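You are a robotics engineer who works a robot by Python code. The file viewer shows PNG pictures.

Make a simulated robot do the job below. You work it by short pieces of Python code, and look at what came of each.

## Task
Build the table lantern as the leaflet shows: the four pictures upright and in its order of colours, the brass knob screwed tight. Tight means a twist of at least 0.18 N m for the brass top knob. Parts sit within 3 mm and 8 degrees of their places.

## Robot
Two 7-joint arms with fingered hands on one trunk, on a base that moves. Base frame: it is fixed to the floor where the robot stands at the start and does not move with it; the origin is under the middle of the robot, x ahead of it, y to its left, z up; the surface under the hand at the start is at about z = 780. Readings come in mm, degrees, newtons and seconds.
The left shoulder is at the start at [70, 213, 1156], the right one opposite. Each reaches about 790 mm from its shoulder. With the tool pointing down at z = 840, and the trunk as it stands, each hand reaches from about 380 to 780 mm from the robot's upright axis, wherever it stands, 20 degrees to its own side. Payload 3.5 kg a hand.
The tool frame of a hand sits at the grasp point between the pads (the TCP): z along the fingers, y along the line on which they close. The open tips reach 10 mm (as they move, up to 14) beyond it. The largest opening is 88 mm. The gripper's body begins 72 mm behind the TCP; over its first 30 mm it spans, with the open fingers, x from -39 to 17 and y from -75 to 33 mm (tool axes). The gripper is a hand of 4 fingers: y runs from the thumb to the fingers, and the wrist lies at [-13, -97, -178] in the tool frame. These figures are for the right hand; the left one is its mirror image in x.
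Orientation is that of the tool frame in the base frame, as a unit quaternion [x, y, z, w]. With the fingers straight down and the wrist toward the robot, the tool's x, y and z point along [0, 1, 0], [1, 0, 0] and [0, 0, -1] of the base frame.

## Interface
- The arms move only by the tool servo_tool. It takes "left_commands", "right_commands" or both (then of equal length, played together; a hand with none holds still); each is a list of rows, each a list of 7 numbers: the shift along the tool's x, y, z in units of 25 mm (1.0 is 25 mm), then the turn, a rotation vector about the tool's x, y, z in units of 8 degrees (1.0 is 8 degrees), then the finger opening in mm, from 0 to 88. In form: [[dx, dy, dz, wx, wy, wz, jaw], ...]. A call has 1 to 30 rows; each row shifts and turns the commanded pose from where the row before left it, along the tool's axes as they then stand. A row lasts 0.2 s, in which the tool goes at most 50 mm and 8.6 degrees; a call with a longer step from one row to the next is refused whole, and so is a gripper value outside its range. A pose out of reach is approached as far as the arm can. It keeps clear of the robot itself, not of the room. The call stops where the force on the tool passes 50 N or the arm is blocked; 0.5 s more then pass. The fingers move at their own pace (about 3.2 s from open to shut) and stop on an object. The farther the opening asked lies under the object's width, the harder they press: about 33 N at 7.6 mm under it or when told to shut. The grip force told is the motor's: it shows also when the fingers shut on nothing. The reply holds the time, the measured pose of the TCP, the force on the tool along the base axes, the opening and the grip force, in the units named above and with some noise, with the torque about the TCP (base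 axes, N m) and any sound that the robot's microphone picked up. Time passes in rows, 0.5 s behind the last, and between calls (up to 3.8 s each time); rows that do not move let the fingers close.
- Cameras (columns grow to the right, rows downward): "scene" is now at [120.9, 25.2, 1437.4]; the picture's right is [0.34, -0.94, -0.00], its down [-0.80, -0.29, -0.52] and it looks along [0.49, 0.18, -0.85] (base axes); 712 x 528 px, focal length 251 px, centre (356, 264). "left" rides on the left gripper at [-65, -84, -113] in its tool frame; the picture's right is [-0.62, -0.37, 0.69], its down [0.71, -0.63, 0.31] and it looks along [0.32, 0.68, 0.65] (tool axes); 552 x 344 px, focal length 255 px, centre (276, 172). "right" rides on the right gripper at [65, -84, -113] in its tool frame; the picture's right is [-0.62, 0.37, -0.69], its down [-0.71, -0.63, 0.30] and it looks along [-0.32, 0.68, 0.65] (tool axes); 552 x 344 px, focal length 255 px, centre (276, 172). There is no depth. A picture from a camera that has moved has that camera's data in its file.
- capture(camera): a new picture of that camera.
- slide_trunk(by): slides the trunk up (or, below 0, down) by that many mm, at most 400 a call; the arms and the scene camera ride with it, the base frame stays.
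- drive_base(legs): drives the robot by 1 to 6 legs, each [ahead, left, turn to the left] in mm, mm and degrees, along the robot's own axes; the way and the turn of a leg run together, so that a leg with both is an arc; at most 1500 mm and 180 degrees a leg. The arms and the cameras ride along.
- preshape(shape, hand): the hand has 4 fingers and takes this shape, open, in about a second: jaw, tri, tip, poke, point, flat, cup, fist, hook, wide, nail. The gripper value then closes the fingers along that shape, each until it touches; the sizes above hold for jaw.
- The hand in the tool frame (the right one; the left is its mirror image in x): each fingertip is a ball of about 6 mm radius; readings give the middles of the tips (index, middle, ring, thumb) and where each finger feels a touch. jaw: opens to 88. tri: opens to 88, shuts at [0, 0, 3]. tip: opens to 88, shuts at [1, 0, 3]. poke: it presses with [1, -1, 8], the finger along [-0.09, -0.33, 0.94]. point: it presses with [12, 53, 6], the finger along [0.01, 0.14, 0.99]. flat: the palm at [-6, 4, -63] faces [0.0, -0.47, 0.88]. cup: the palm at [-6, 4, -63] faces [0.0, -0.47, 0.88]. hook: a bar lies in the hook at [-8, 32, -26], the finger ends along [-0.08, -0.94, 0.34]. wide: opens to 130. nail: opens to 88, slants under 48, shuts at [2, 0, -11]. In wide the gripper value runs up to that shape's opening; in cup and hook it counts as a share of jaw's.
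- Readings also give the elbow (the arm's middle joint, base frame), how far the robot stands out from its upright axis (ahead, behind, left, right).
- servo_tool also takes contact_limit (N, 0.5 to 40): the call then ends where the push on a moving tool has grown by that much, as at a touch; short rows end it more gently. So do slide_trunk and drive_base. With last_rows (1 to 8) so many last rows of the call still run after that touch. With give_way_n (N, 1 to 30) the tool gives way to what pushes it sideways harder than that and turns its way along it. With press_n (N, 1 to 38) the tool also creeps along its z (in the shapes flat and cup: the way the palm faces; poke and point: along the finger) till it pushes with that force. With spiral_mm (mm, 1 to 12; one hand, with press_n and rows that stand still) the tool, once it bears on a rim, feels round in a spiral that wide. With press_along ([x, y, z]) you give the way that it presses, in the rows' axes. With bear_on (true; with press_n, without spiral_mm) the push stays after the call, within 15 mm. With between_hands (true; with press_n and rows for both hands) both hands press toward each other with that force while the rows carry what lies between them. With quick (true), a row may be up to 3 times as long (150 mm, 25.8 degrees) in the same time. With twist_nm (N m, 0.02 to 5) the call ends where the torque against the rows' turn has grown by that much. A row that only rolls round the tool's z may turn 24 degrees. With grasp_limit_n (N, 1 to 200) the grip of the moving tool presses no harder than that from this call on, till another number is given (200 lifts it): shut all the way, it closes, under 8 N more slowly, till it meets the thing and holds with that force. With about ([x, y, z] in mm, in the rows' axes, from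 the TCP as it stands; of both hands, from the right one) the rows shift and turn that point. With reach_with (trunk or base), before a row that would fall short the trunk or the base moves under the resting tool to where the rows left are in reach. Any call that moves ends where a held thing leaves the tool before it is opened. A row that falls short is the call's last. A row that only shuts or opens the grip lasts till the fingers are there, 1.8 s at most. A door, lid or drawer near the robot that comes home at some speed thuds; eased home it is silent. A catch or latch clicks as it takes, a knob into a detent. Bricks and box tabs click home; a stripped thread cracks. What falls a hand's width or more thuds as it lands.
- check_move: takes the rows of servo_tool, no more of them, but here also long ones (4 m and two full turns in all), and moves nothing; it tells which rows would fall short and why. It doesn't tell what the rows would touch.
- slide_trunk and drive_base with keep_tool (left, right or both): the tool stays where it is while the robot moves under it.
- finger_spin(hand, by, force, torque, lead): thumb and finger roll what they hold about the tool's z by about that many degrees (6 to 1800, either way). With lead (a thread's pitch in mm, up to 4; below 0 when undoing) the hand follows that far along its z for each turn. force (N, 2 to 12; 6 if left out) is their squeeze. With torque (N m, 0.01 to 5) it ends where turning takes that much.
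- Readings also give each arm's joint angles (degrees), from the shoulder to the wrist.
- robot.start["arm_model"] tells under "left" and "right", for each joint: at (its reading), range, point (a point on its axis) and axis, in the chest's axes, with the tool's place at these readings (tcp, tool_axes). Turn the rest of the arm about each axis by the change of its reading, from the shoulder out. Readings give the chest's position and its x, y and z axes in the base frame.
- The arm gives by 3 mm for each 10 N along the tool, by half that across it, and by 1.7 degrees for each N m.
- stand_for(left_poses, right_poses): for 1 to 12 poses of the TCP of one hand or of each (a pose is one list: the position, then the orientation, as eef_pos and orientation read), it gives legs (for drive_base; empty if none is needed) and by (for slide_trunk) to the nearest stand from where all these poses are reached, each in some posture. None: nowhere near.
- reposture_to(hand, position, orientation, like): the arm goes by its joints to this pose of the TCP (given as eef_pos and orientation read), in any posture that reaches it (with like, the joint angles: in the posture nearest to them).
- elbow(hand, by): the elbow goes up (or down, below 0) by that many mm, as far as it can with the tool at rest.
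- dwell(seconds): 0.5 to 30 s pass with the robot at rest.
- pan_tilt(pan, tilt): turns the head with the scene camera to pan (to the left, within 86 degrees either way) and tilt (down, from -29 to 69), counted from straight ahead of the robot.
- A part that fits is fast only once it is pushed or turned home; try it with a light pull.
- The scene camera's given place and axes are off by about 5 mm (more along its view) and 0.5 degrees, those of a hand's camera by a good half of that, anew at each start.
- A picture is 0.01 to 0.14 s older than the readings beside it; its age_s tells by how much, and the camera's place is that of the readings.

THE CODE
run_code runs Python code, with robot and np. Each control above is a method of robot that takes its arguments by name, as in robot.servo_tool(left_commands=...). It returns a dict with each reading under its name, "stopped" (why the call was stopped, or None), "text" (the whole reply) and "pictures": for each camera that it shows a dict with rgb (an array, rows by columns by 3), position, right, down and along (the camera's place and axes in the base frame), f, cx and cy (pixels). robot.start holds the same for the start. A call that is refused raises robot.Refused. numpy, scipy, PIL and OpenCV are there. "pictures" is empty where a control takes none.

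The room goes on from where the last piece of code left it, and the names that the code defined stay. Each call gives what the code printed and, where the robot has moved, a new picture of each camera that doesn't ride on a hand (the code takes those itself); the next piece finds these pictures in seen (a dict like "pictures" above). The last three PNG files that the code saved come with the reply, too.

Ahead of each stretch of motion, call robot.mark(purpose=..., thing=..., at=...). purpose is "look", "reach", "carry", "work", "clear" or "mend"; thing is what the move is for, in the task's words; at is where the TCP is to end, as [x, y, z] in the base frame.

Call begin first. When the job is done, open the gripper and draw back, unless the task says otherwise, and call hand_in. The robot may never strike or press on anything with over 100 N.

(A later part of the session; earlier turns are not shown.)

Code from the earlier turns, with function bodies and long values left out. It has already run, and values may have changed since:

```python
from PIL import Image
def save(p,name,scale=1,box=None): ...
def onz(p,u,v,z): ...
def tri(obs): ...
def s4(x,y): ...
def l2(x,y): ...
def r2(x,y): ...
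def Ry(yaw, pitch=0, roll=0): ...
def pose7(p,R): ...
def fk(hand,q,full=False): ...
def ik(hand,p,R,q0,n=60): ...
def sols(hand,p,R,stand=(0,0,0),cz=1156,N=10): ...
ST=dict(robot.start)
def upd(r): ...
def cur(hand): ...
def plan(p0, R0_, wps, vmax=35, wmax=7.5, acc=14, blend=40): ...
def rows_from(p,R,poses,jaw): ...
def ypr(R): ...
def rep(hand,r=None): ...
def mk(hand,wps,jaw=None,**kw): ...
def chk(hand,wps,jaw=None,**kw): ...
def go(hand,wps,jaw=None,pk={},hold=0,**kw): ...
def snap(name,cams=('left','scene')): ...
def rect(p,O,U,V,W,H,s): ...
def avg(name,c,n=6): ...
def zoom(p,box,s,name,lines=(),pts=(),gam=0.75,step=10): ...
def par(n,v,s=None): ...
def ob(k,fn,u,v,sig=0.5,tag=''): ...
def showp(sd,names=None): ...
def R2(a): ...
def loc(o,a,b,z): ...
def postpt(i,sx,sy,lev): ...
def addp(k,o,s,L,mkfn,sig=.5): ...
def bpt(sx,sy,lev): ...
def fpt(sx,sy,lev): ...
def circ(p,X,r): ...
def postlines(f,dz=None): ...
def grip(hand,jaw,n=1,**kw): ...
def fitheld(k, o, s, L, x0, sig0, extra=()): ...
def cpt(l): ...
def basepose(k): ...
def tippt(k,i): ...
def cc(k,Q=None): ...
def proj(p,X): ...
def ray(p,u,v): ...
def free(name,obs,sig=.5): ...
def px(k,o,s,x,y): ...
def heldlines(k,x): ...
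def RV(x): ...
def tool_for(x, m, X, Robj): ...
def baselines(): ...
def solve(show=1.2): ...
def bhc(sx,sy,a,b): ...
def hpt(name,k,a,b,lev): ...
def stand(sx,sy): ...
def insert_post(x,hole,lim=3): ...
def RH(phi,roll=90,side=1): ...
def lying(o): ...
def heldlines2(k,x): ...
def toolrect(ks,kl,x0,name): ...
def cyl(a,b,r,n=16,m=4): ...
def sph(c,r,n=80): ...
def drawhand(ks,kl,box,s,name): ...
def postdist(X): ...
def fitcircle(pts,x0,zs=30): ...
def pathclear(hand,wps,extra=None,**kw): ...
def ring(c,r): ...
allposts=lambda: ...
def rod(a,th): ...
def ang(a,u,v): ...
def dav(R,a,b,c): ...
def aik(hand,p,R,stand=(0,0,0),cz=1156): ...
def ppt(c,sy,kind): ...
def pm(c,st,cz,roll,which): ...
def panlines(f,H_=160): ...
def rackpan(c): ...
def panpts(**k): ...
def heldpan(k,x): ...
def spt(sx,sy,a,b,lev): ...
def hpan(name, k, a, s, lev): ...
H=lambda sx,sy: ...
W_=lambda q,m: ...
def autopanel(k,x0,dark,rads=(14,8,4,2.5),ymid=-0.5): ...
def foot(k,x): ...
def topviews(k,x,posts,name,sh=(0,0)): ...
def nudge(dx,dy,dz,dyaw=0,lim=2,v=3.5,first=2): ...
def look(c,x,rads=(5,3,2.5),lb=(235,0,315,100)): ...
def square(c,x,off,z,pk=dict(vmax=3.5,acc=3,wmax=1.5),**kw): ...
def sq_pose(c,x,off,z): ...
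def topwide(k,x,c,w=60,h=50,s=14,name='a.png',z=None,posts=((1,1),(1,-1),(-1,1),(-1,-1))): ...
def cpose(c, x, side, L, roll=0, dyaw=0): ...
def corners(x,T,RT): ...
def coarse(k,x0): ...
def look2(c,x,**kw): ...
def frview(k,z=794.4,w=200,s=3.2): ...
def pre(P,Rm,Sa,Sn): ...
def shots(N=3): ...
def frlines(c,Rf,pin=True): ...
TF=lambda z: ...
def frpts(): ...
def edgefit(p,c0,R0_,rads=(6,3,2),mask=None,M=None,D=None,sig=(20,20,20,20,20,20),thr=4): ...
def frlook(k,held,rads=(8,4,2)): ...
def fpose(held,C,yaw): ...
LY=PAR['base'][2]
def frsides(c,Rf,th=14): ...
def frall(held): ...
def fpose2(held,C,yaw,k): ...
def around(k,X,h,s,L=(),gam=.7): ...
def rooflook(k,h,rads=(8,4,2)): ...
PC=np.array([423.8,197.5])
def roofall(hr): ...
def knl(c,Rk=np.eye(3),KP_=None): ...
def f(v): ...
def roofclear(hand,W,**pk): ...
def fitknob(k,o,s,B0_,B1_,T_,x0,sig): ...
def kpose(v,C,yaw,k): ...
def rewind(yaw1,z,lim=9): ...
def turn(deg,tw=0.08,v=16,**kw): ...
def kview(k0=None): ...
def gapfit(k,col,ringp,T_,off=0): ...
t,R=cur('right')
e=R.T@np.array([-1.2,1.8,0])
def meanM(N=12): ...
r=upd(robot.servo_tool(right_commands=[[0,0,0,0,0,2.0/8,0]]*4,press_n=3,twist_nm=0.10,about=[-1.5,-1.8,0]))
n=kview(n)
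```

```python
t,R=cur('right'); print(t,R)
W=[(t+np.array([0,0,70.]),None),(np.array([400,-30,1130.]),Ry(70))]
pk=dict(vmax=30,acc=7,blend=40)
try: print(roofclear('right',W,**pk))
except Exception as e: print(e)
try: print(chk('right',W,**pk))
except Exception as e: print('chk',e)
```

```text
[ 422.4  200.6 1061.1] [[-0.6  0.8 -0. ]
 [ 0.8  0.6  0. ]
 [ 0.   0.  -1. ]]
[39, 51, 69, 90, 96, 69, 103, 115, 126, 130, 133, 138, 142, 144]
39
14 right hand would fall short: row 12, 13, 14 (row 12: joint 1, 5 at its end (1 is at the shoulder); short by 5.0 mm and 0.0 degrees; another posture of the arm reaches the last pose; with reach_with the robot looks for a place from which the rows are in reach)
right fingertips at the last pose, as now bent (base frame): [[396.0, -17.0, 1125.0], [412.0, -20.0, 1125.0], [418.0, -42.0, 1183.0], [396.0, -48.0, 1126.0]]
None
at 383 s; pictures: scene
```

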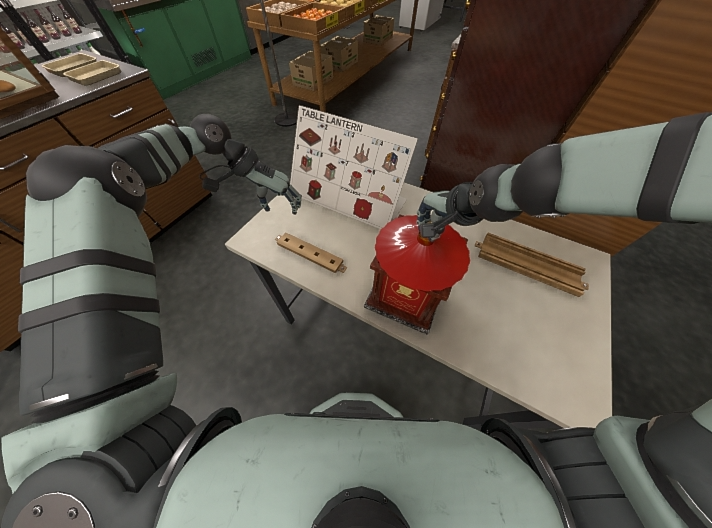

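```python
for e,y in (([430,-10,1130.],39),([430,-10,1130.],55),([450,0,1130.],45),([440,20,1130.],39),([470,-20,1125.],39)):
    W=[(t+np.array([0,0,70.]),None),(np.array(e),Ry(y))]
    print(e,y); roofclear('right',W,**pk); chk('right',W,**pk)
print([np.round(p_-t) for p_,R_ in plan(*cur('right'),W,**pk)])
```

```text
[430, -10, 1130.0] 39
[38, 49, 67, 88, 97, 97, 104, 114, 125, 132, 131, 135, 138, 139]
14 right hand would fall short: row 14 (row 14: joint 1, 5 at its end (1 is at the shoulder); short by 6.0 mm and 0.0 degrees; another posture of the arm reaches the last pose; with reach_with the robot looks for a place from which the rows are in reach)
right fingertips at the last pose, as now bent (base frame): [[434.0, 2.0, 1125.0], [447.0, -8.0, 1125.0], [440.0, -30.0, 1183.0], [418.0, -24.0, 1126.0]]
[430, -10, 1130.0] 55
[38, 49, 67, 88, 97, 96, 102, 112, 123, 131, 131, 133, 136, 137]
14 every row is in reach
right fingertips at the last pose, as now bent (base frame): [[430.0, 3.0, 1125.0], [445.0, -4.0, 1125.0], [445.0, -27.0, 1183.0], [422.0, -27.0, 1126.0]]
[450, 0, 1130.0] 45
[39, 51, 69, 91, 98, 100, 108, 119, 131, 130, 132, 135, 136]
13 every row is in reach
right fingertips at the last pose, as now bent (base frame): [[453.0, 13.0, 1125.0], [466.0, 3.0, 1125.0], [462.0, -19.0, 1183.0], [440.0, -15.0, 1126.0]]
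[440, 20, 1130.0] 39
[38, 49, 67, 88, 97, 98, 104, 114, 125, 131, 130, 131, 132]
13 every row is in reach
right fingertips at the last pose, as now bent (base frame): [[445.0, 32.0, 1125.0], [457.0, 22.0, 1125.0], [450.0, 0.0, 1183.0], [429.0, 6.0, 1126.0]]
[470, -20, 1125.0] 39
[39, 50, 69, 90, 98, 100, 108, 118, 128, 127, 131, 136, 141, 143]
14 every row is in reach
right fingertips at the last pose, as now bent (base frame): [[474.0, -8.0, 1120.0], [486.0, -19.0, 1120.0], [480.0, -41.0, 1178.0], [458.0, -35.0, 1121.0]]
[array([0., 0., 5.]), array([ 0.,  0., 16.]), array([ 0.,  0., 35.]), array([ 1., -4., 55.]), array([  4., -21.,  68.]), array([ 10., -48.,  69.]), array([ 16., -76.,  68.]), array([  23., -105.,   67.]), array([  29., -133.,   66.]), array([  35., -162.,   66.]), array([  40., -187.,   65.]), array([  44., -205.,   64.]), array([  47., -216.,   64.]), array([  48., -221.,   64.])]
at 383 s; pictures: scene
```

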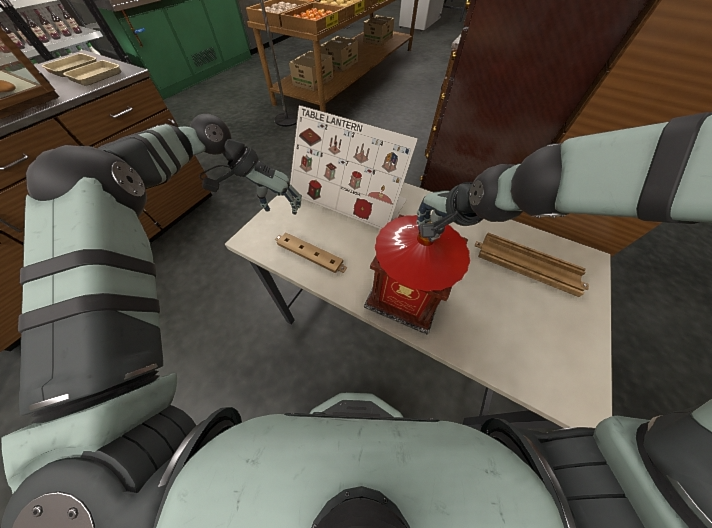

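```python
robot.mark(purpose='clear',thing='brass knob',at=[470,-20,1125])
grip('right',56,1)
n=kview();print(n)
```

```text
t=384.5 right p=[ 424.1  200.2 1059.1] yaw,tiltx,tilty=[38.46, -0.11, 0.31] F=[0.1, 0.3, 0.4] M=[-0.02, -0.01, 0.01] w=52.8 g=0.2 stopped=None
   > left_mean force: [0.11, 0.22, -0.02]
   > right_mean force: [-0.23, 0.13, 1.33]
   > right joints allow a turn about the tool's z of: [80.0, -220.0]
   tips [[7.2, 33.1, 3.1], [-7.1, 33.0, 2.7], [-20.6, -6.0, -47.3], [-0.3, -34.5, 1.4]]
pictures 113
113
at 385 s; pictures: scene, a.png, c.png, b.png
```

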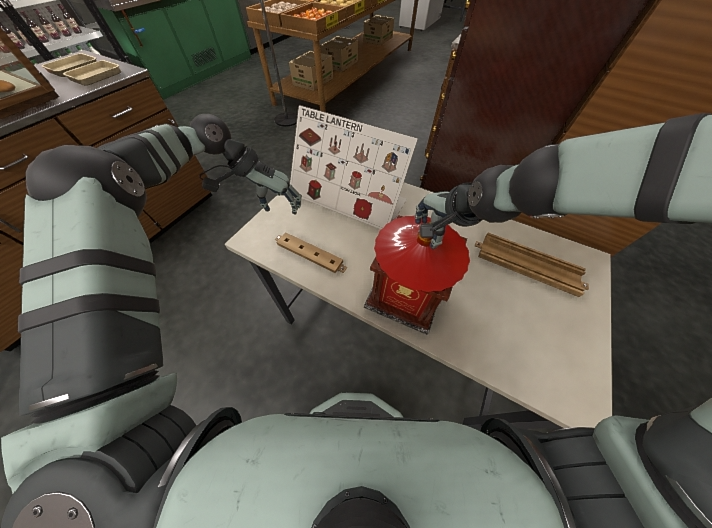

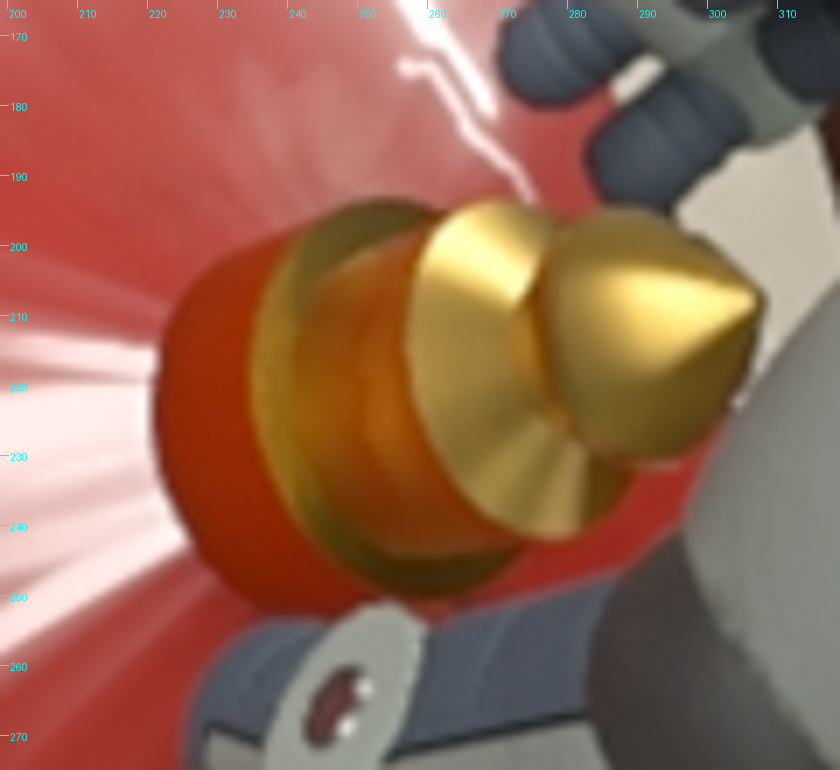

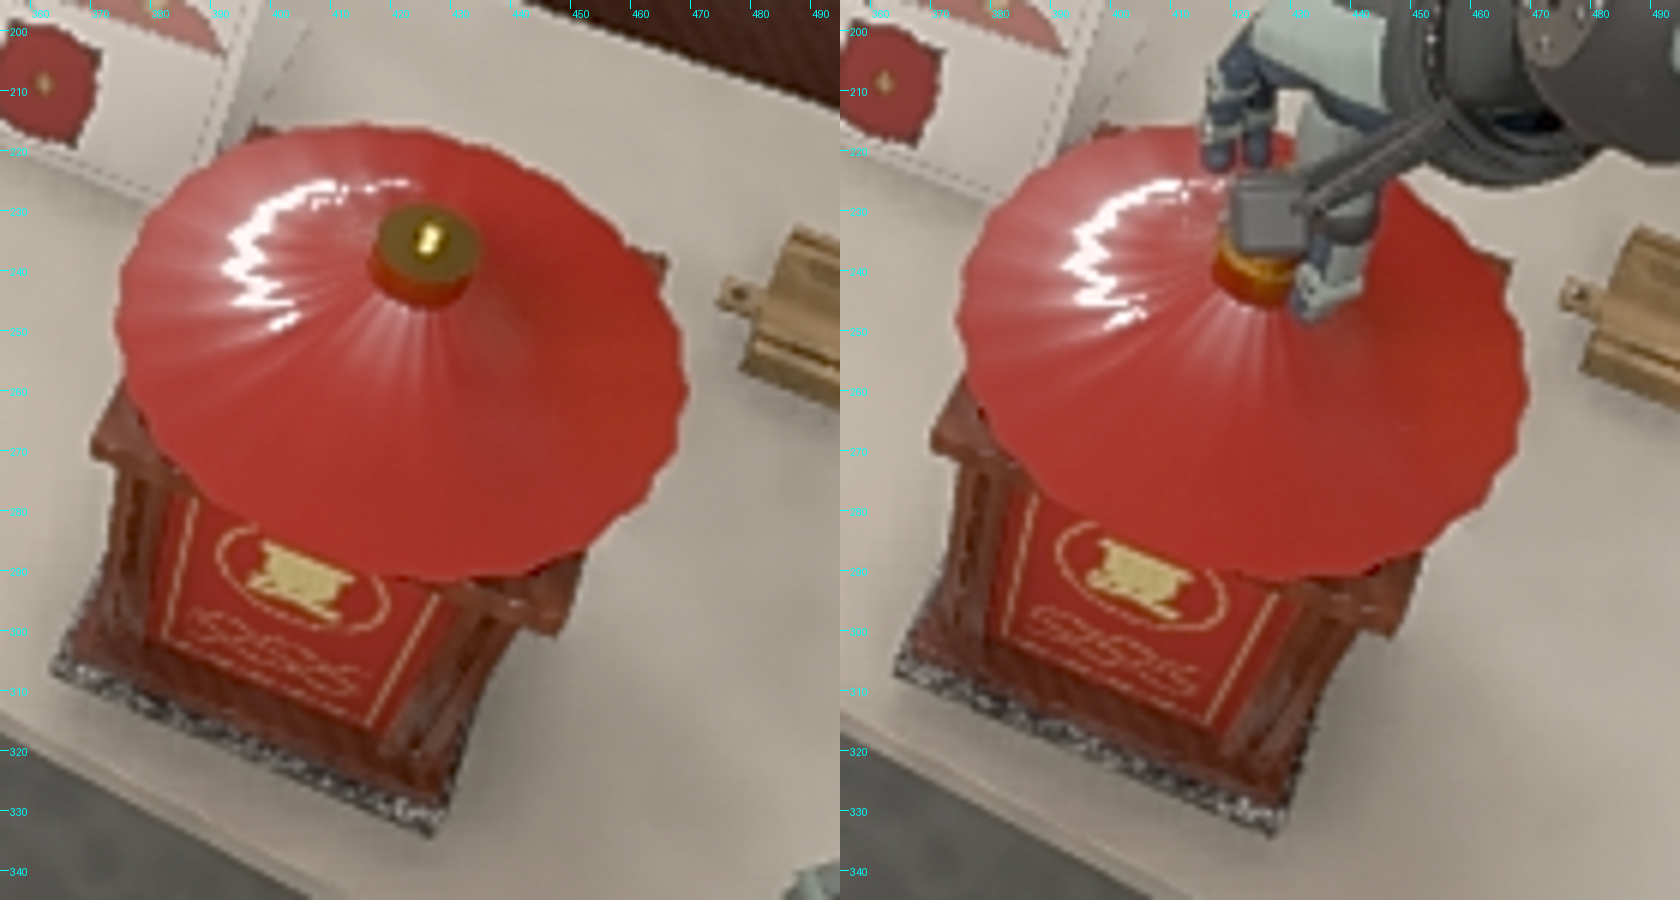

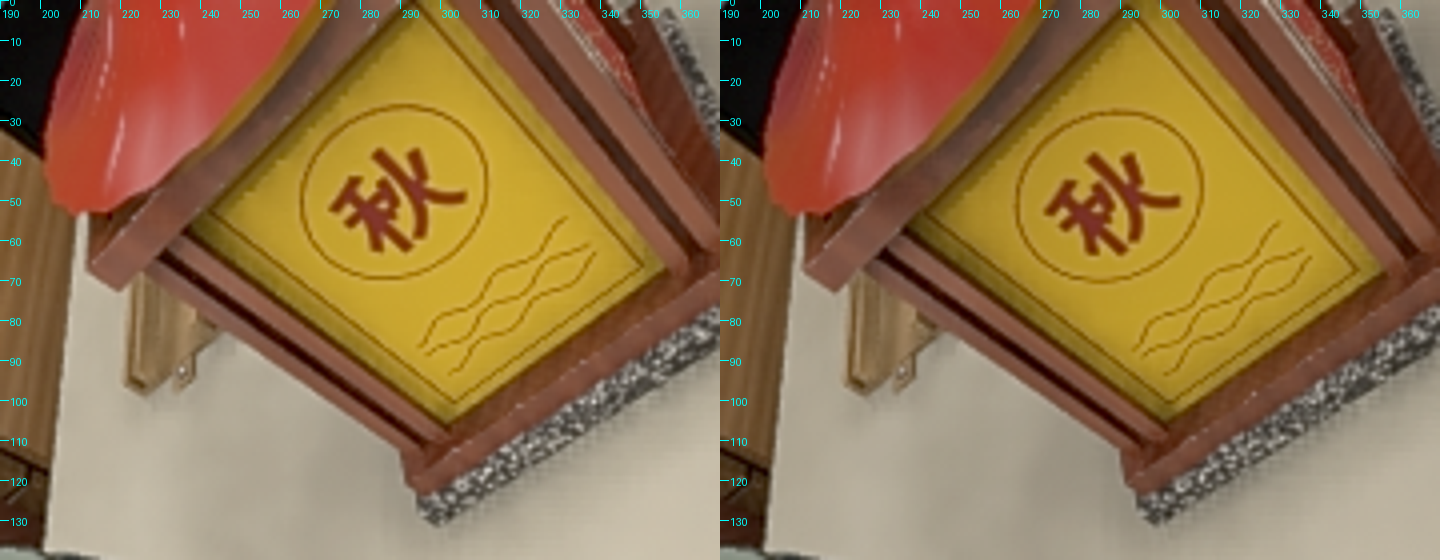

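```python
import cv2
def sh(k0,k1,box):
    a=np.array(cc(k0)['rgb']).astype(np.float32);b=np.array(cc(k1)['rgb']).astype(np.float32)
    x0,y0,x1,y1=box;S=10;m=4
    A=cv2.resize(a[y0:y1,x0:x1],None,fx=S,fy=S,interpolation=cv2.INTER_CUBIC)
    B=cv2.resize(b[y0-m:y1+m,x0-m:x1+m],None,fx=S,fy=S,interpolation=cv2.INTER_CUBIC)
    r=cv2.matchTemplate(B,A,cv2.TM_CCOEFF_NORMED);_,v,_,l=cv2.minMaxLoc(r)
    return (round(l[0]/S-m,1),round(l[1]/S-m,1),round(v,3))
for nm,b in dict(frame_nl=(367,262,378,273),frame_nr=(440,294,453,303),frame_fr=(461,234,469,243),base_nl=(360,298,372,311),base_nr=(420,325,433,337),red=(394,284,418,298),redlow=(390,299,416,312),roof=(460,250,472,280)).items(): print(nm,sh('100_s','113_s',b))
for nm,b in dict(frame=(208,58,224,76),base=(286,112,310,134),yel=(270,34,308,66),yellow_low=(298,62,334,88),rack=(218,80,242,101)).items(): print(nm,sh('100_l','113_l',b))
print(np.linalg.norm(np.array(cc('113_l')['position'])-np.r_[PC,900]),np.linalg.norm(np.array(cc('113_s')['position'])-np.r_[PC,990]))
print(PC,LY)
```

```text
frame_nl (0.0, -1.0, 0.997)
frame_nr (-0.6, 0.1, 0.96)
frame_fr (0.6, 0.5, 0.981)
base_nl (0.2, 0.0, 0.978)
base_nr (0.3, 0.0, 0.972)
red (-0.1, -0.3, 0.975)
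redlow (0.4, 0.0, 0.901)
roof (0.1, 0.1, 0.994)
frame (-0.3, 0.4, 0.946)
base (-0.2, 0.0, 0.972)
yel (-1.3, 0.9, 0.986)
yellow_low (-1.6, 1.0, 0.932)
rack (0.0, 0.0, 0.989)
479.9758364254612 590.6225221260252
[423.8 197.5] 2.0108087024757486
at 385 s; pictures: none, as the robot has not moved
```

```python
c_,s_=np.cos(np.radians(LY)),np.sin(np.radians(LY))
ex=np.array([c_,s_,0]);ey=np.array([-s_,c_,0]);ez=np.array([0,0,1.])
def rect(key,o,u,v,ur,vr,S=5):
    c=cc(key);U,V=np.meshgrid(np.arange(ur[0],ur[1],1/S),np.arange(vr[1],vr[0],-1/S))
    X=o+U[...,None]*u+V[...,None]*v-np.array(c['position'])
    d=X@np.array(c['along']);mx=c['cx']+c['f']*(X@np.array(c['right']))/d-.5;my=c['cy']+c['f']*(X@np.array(c['down']))/d-.5
    im=cv2.remap(np.array(c['rgb']).astype(np.uint8),mx.astype(np.float32),my.astype(np.float32),cv2.INTER_CUBIC)
    im=(255*(im/255.)**.7).astype(np.uint8)
    for x in range(int(ur[0]),int(ur[1]),10):
        cv2.line(im,(int((x-ur[0])*S),0),(int((x-ur[0])*S),12),(0,255,255),1);cv2.putText(im,str(x),(int((x-ur[0])*S)-10,24),0,.35,(0,255,255),1)
    cv2.line(im,(int(-ur[0]*S),0),(int(-ur[0]*S),im.shape[0]),(0,255,255),1)
    return im
o=np.r_[PC,0]+68*ey
Image.fromarray(np.hstack([rect(k,o,-ex,ez,(-100,100),(780,1000),4) for k in ('100_l','113_l')])).save('a.png')
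o2=np.r_[PC,0]-68*ex
Image.fromarray(np.hstack([rect(k,o2,-ey,ez,(-100,100),(780,1000),4) for k in ('100_s','113_s')])).save('b.png')
zoom(cc('113_l'),(190,0,390,140),6,'c.png',allposts()+frlines(np.r_[PC,990.3],RV([0,0,LY])),gam=.7)
```

```text
at 385 s; pictures: a.png, b.png, c.png
```

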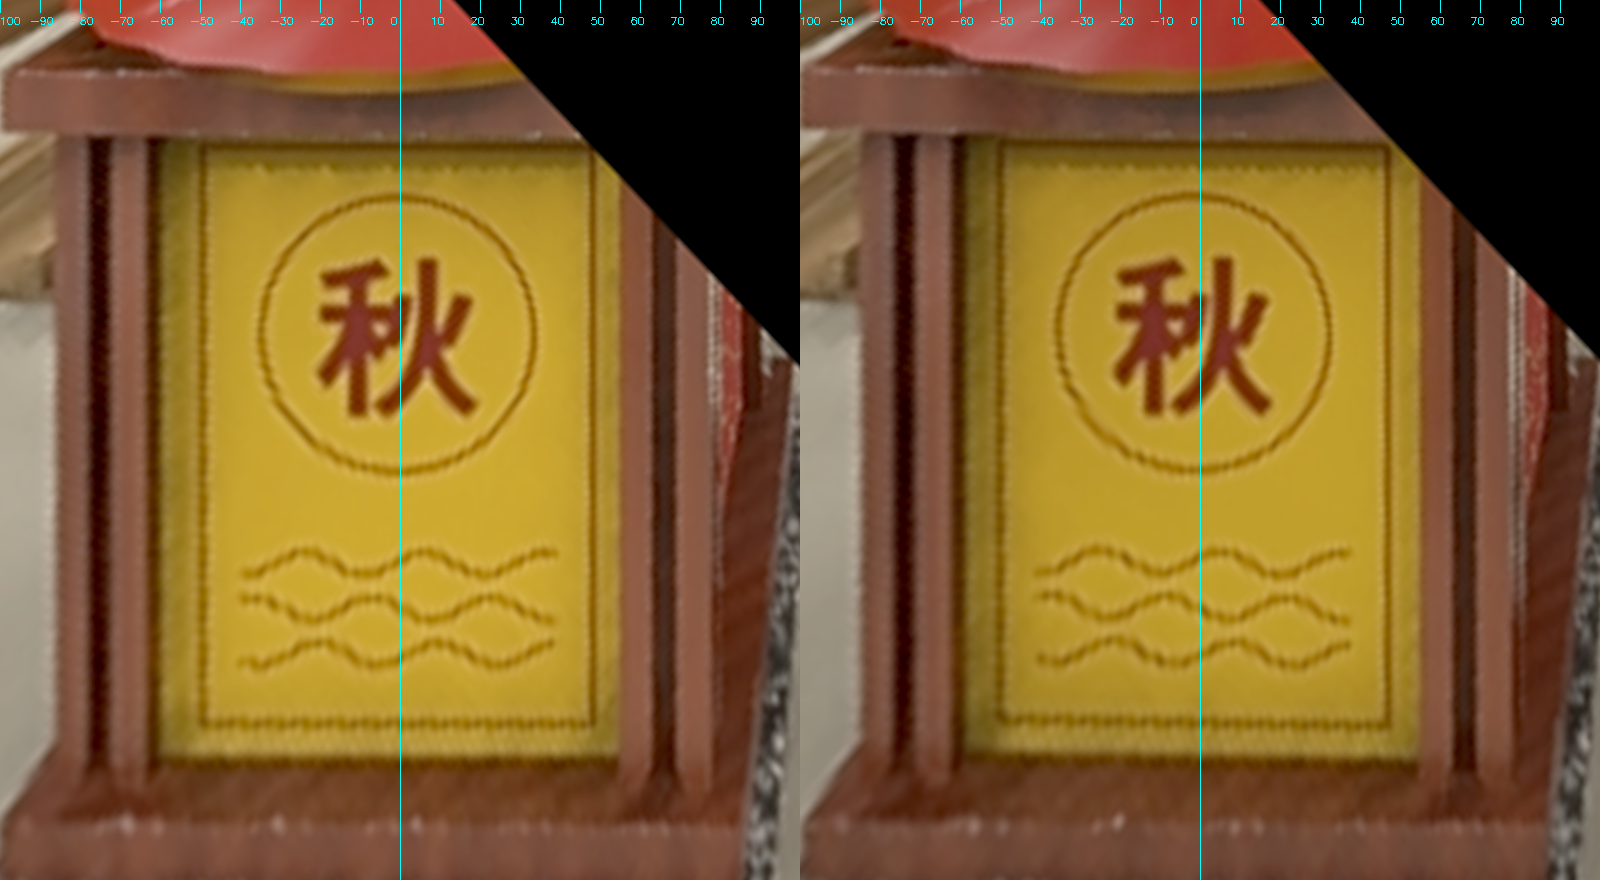

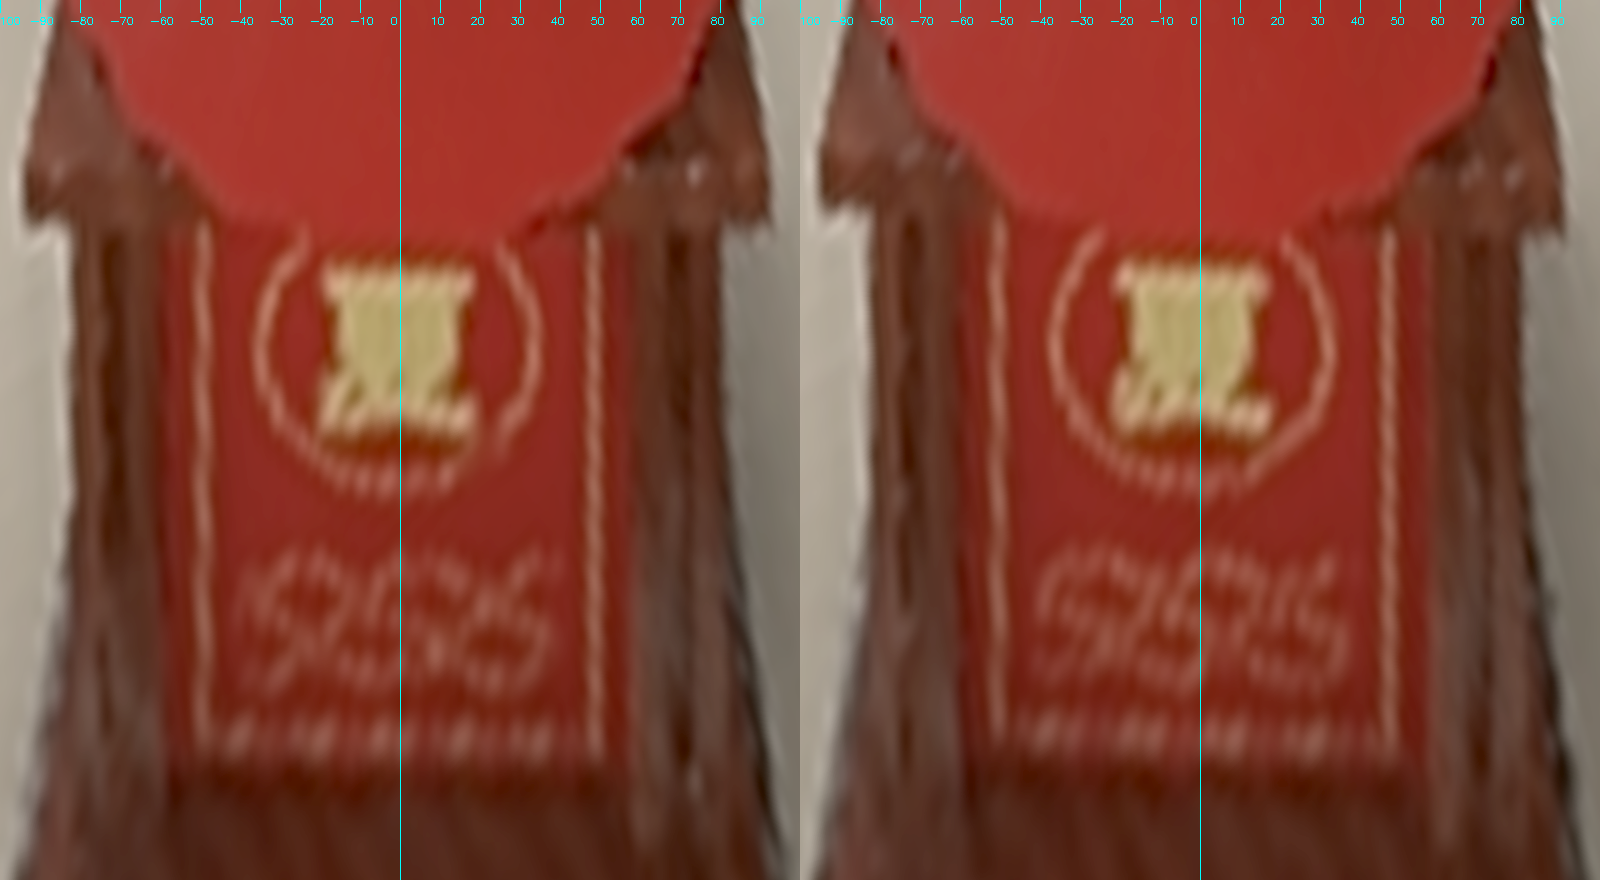

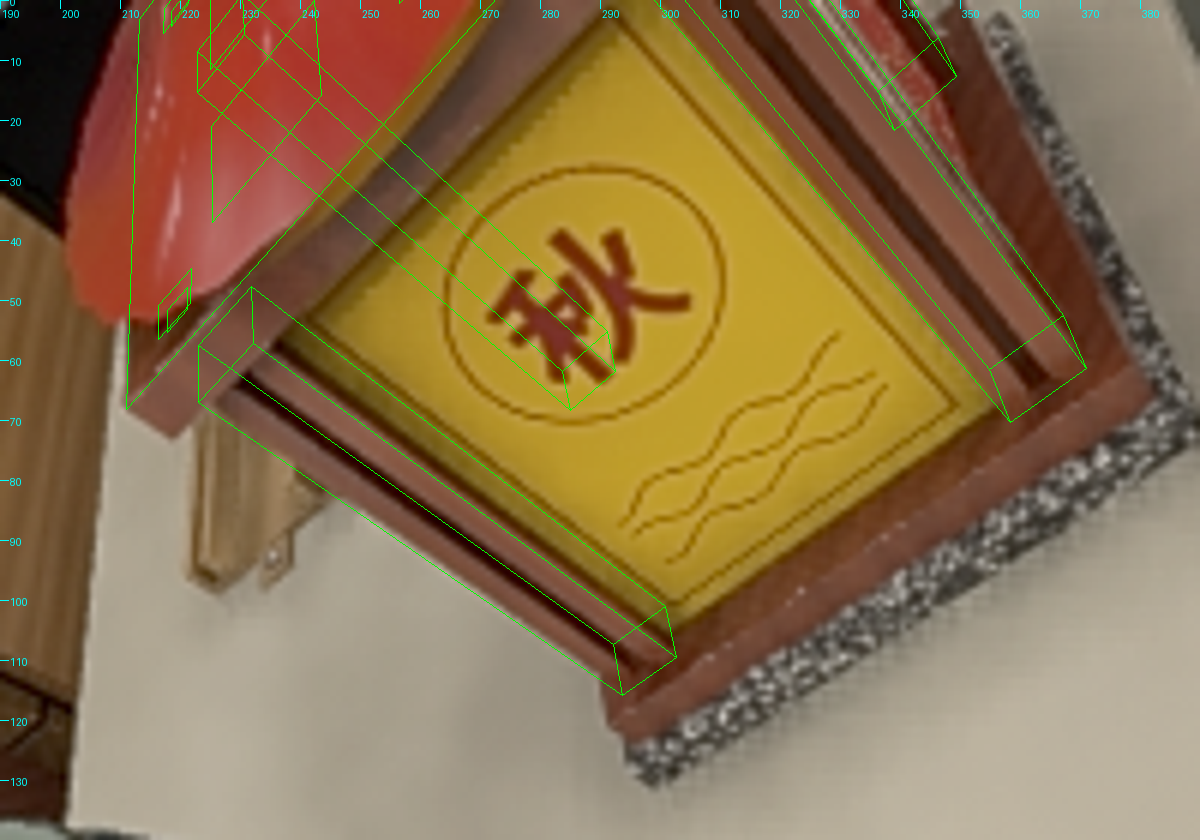

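```python
t,R=cur('right')
W=[(t+np.array([0,0,72.]),None),(np.array([470,-20,1125.]),Ry(39))]
robot.mark(purpose='clear',thing='brass knob',at=[470,-20,1125])
go('right',W,pk=pk)
n=kview();print(n)
for nm,b in dict(frame_nl=(367,262,378,273),frame_nr=(440,294,453,303),frame_fr=(461,234,469,243),base_nl=(360,298,372,311),base_nr=(420,325,433,337)).items(): print(nm,sh('113_s',n+'_s',b))
Image.fromarray(np.array(cc(n+'_r')['rgb']).astype(np.uint8)).resize((1104,688),Image.LANCZOS).save('a.png')
```

```text
t=387.8 right p=[ 469.8  -22.6 1124. ] yaw,tiltx,tilty=[39.07, 0.1, 0.21] F=[0.6, -0.3, 0.0] M=[-0.03, 0.04, 0.0] w=52.8 g=0.2 stopped=None
   > right joints allow a turn about the tool's z of: [20.0, -190.0]
pictures 114
114
frame_nl (-0.6, -0.2, 0.987)
frame_nr (-0.5, -0.1, 0.991)
frame_fr (-0.3, -0.2, 0.992)
base_nl (-0.2, -0.1, 0.977)
base_nr (-0.4, -0.1, 0.954)
at 388 s; pictures: scene, c.png, b.png, a.png
```

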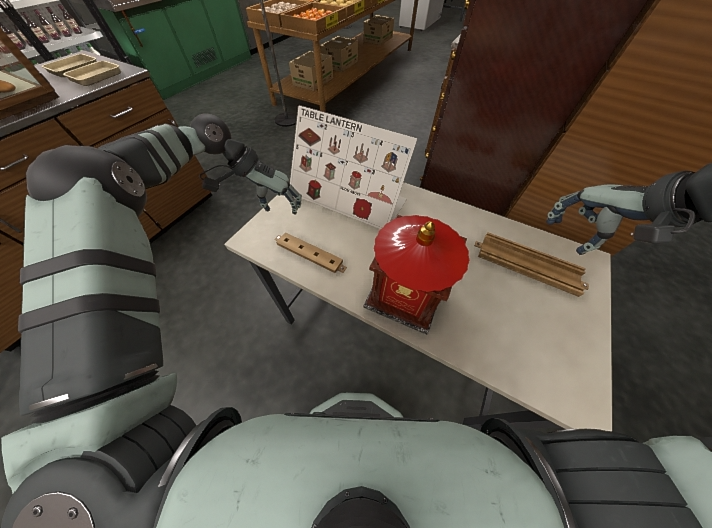

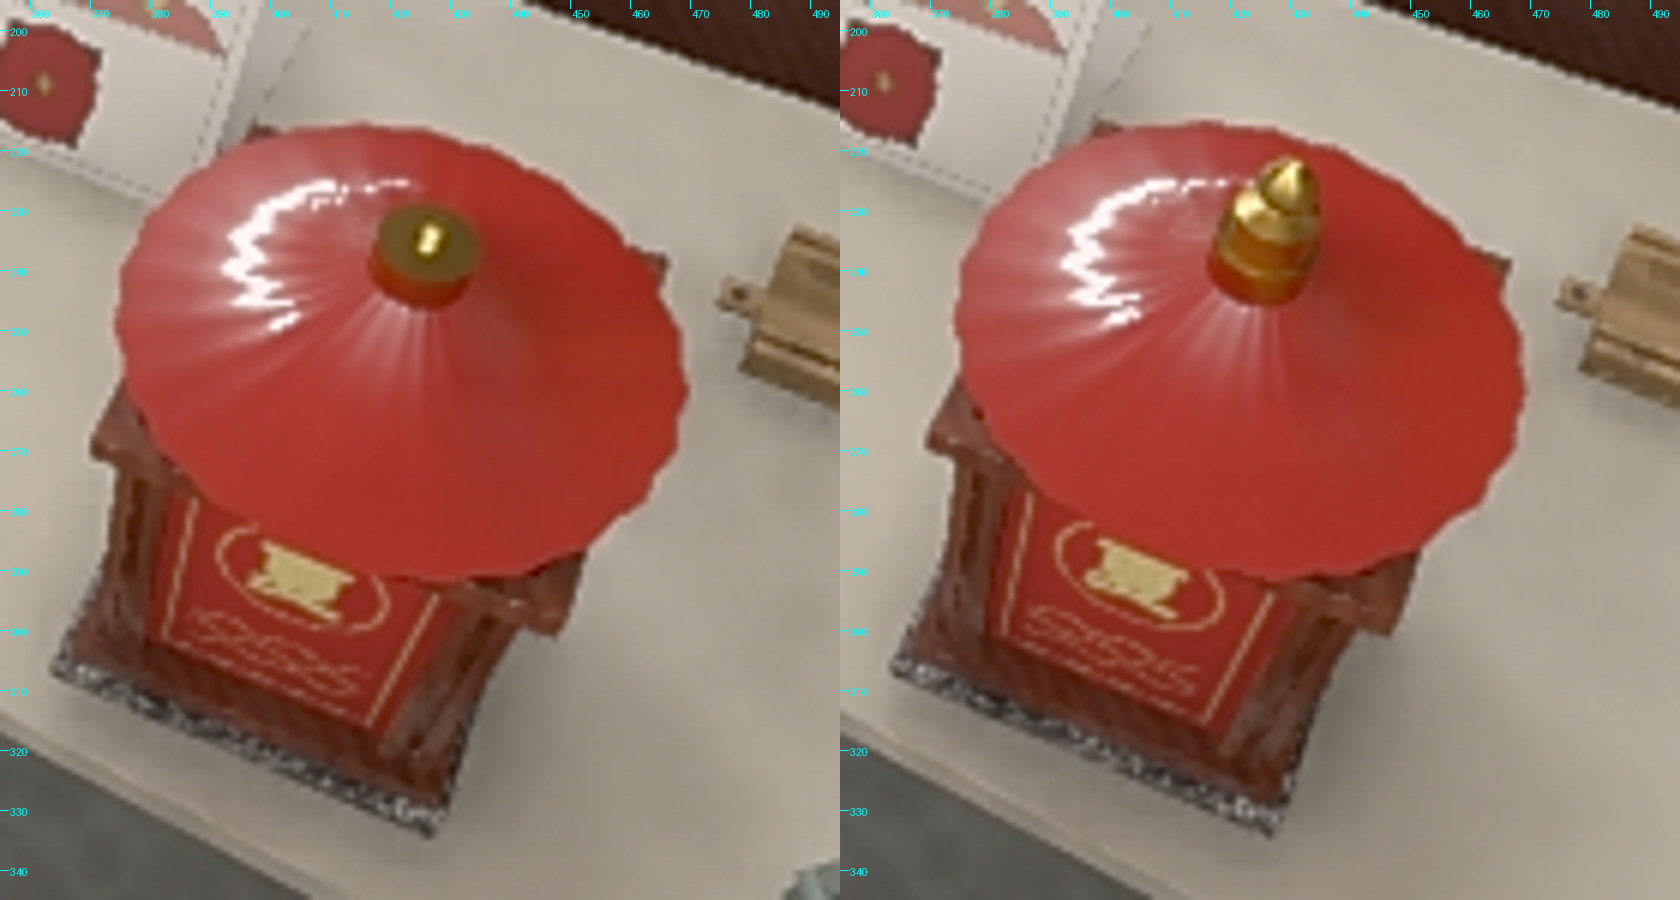

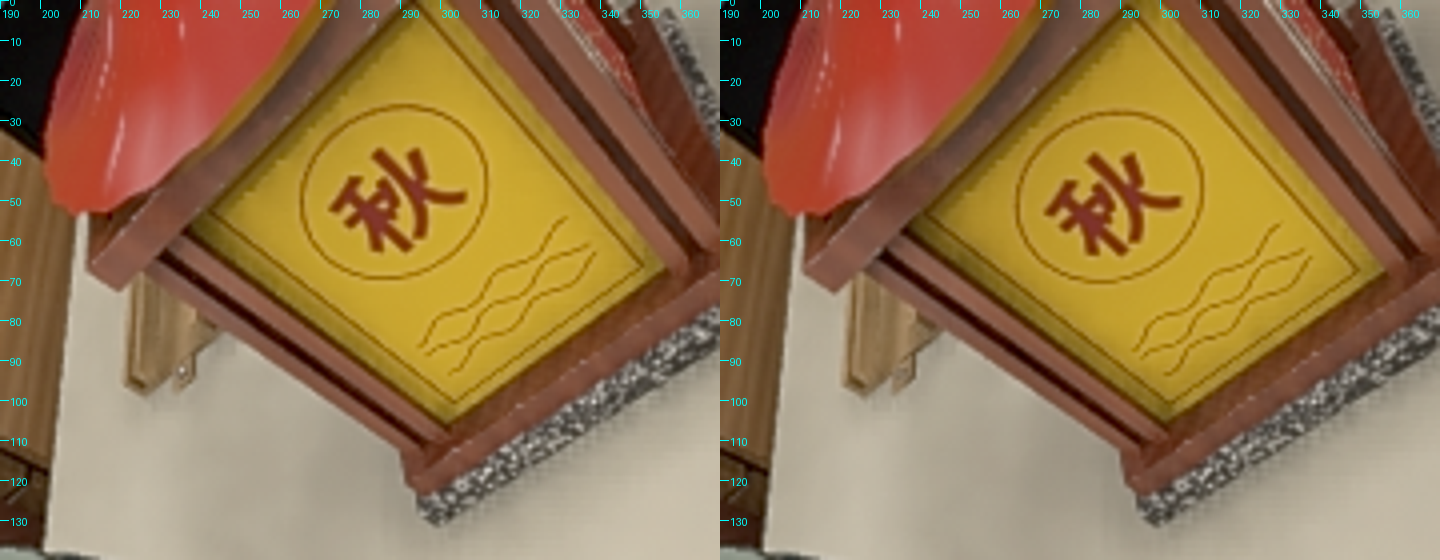

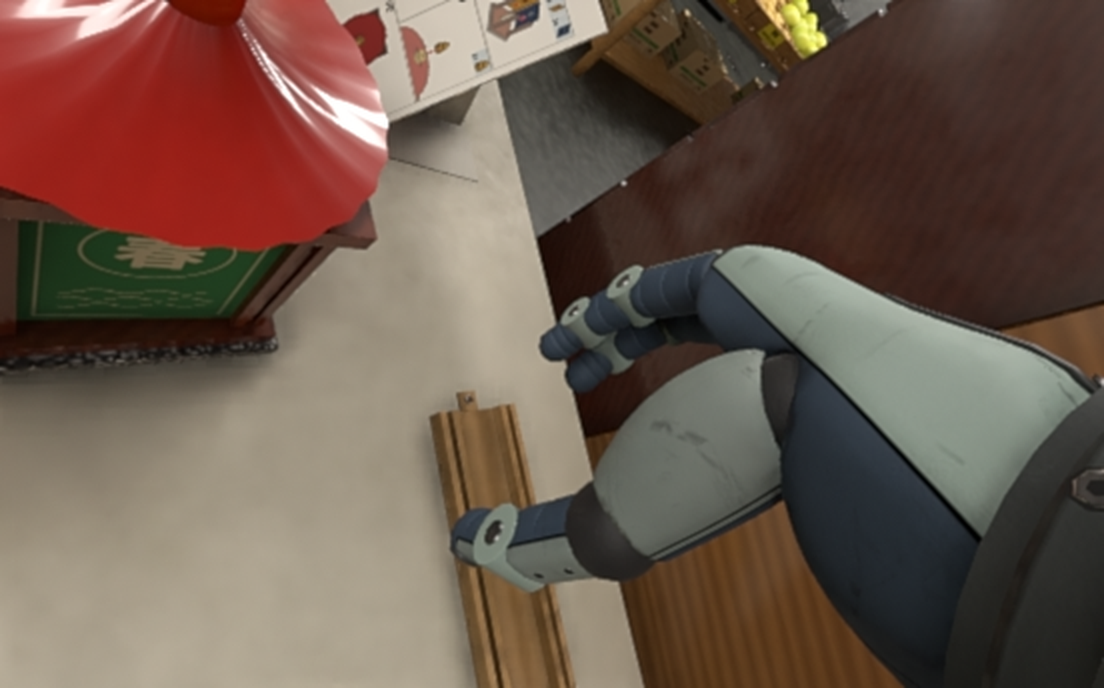

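Request:
hand_in()

```text
Handed in.
```

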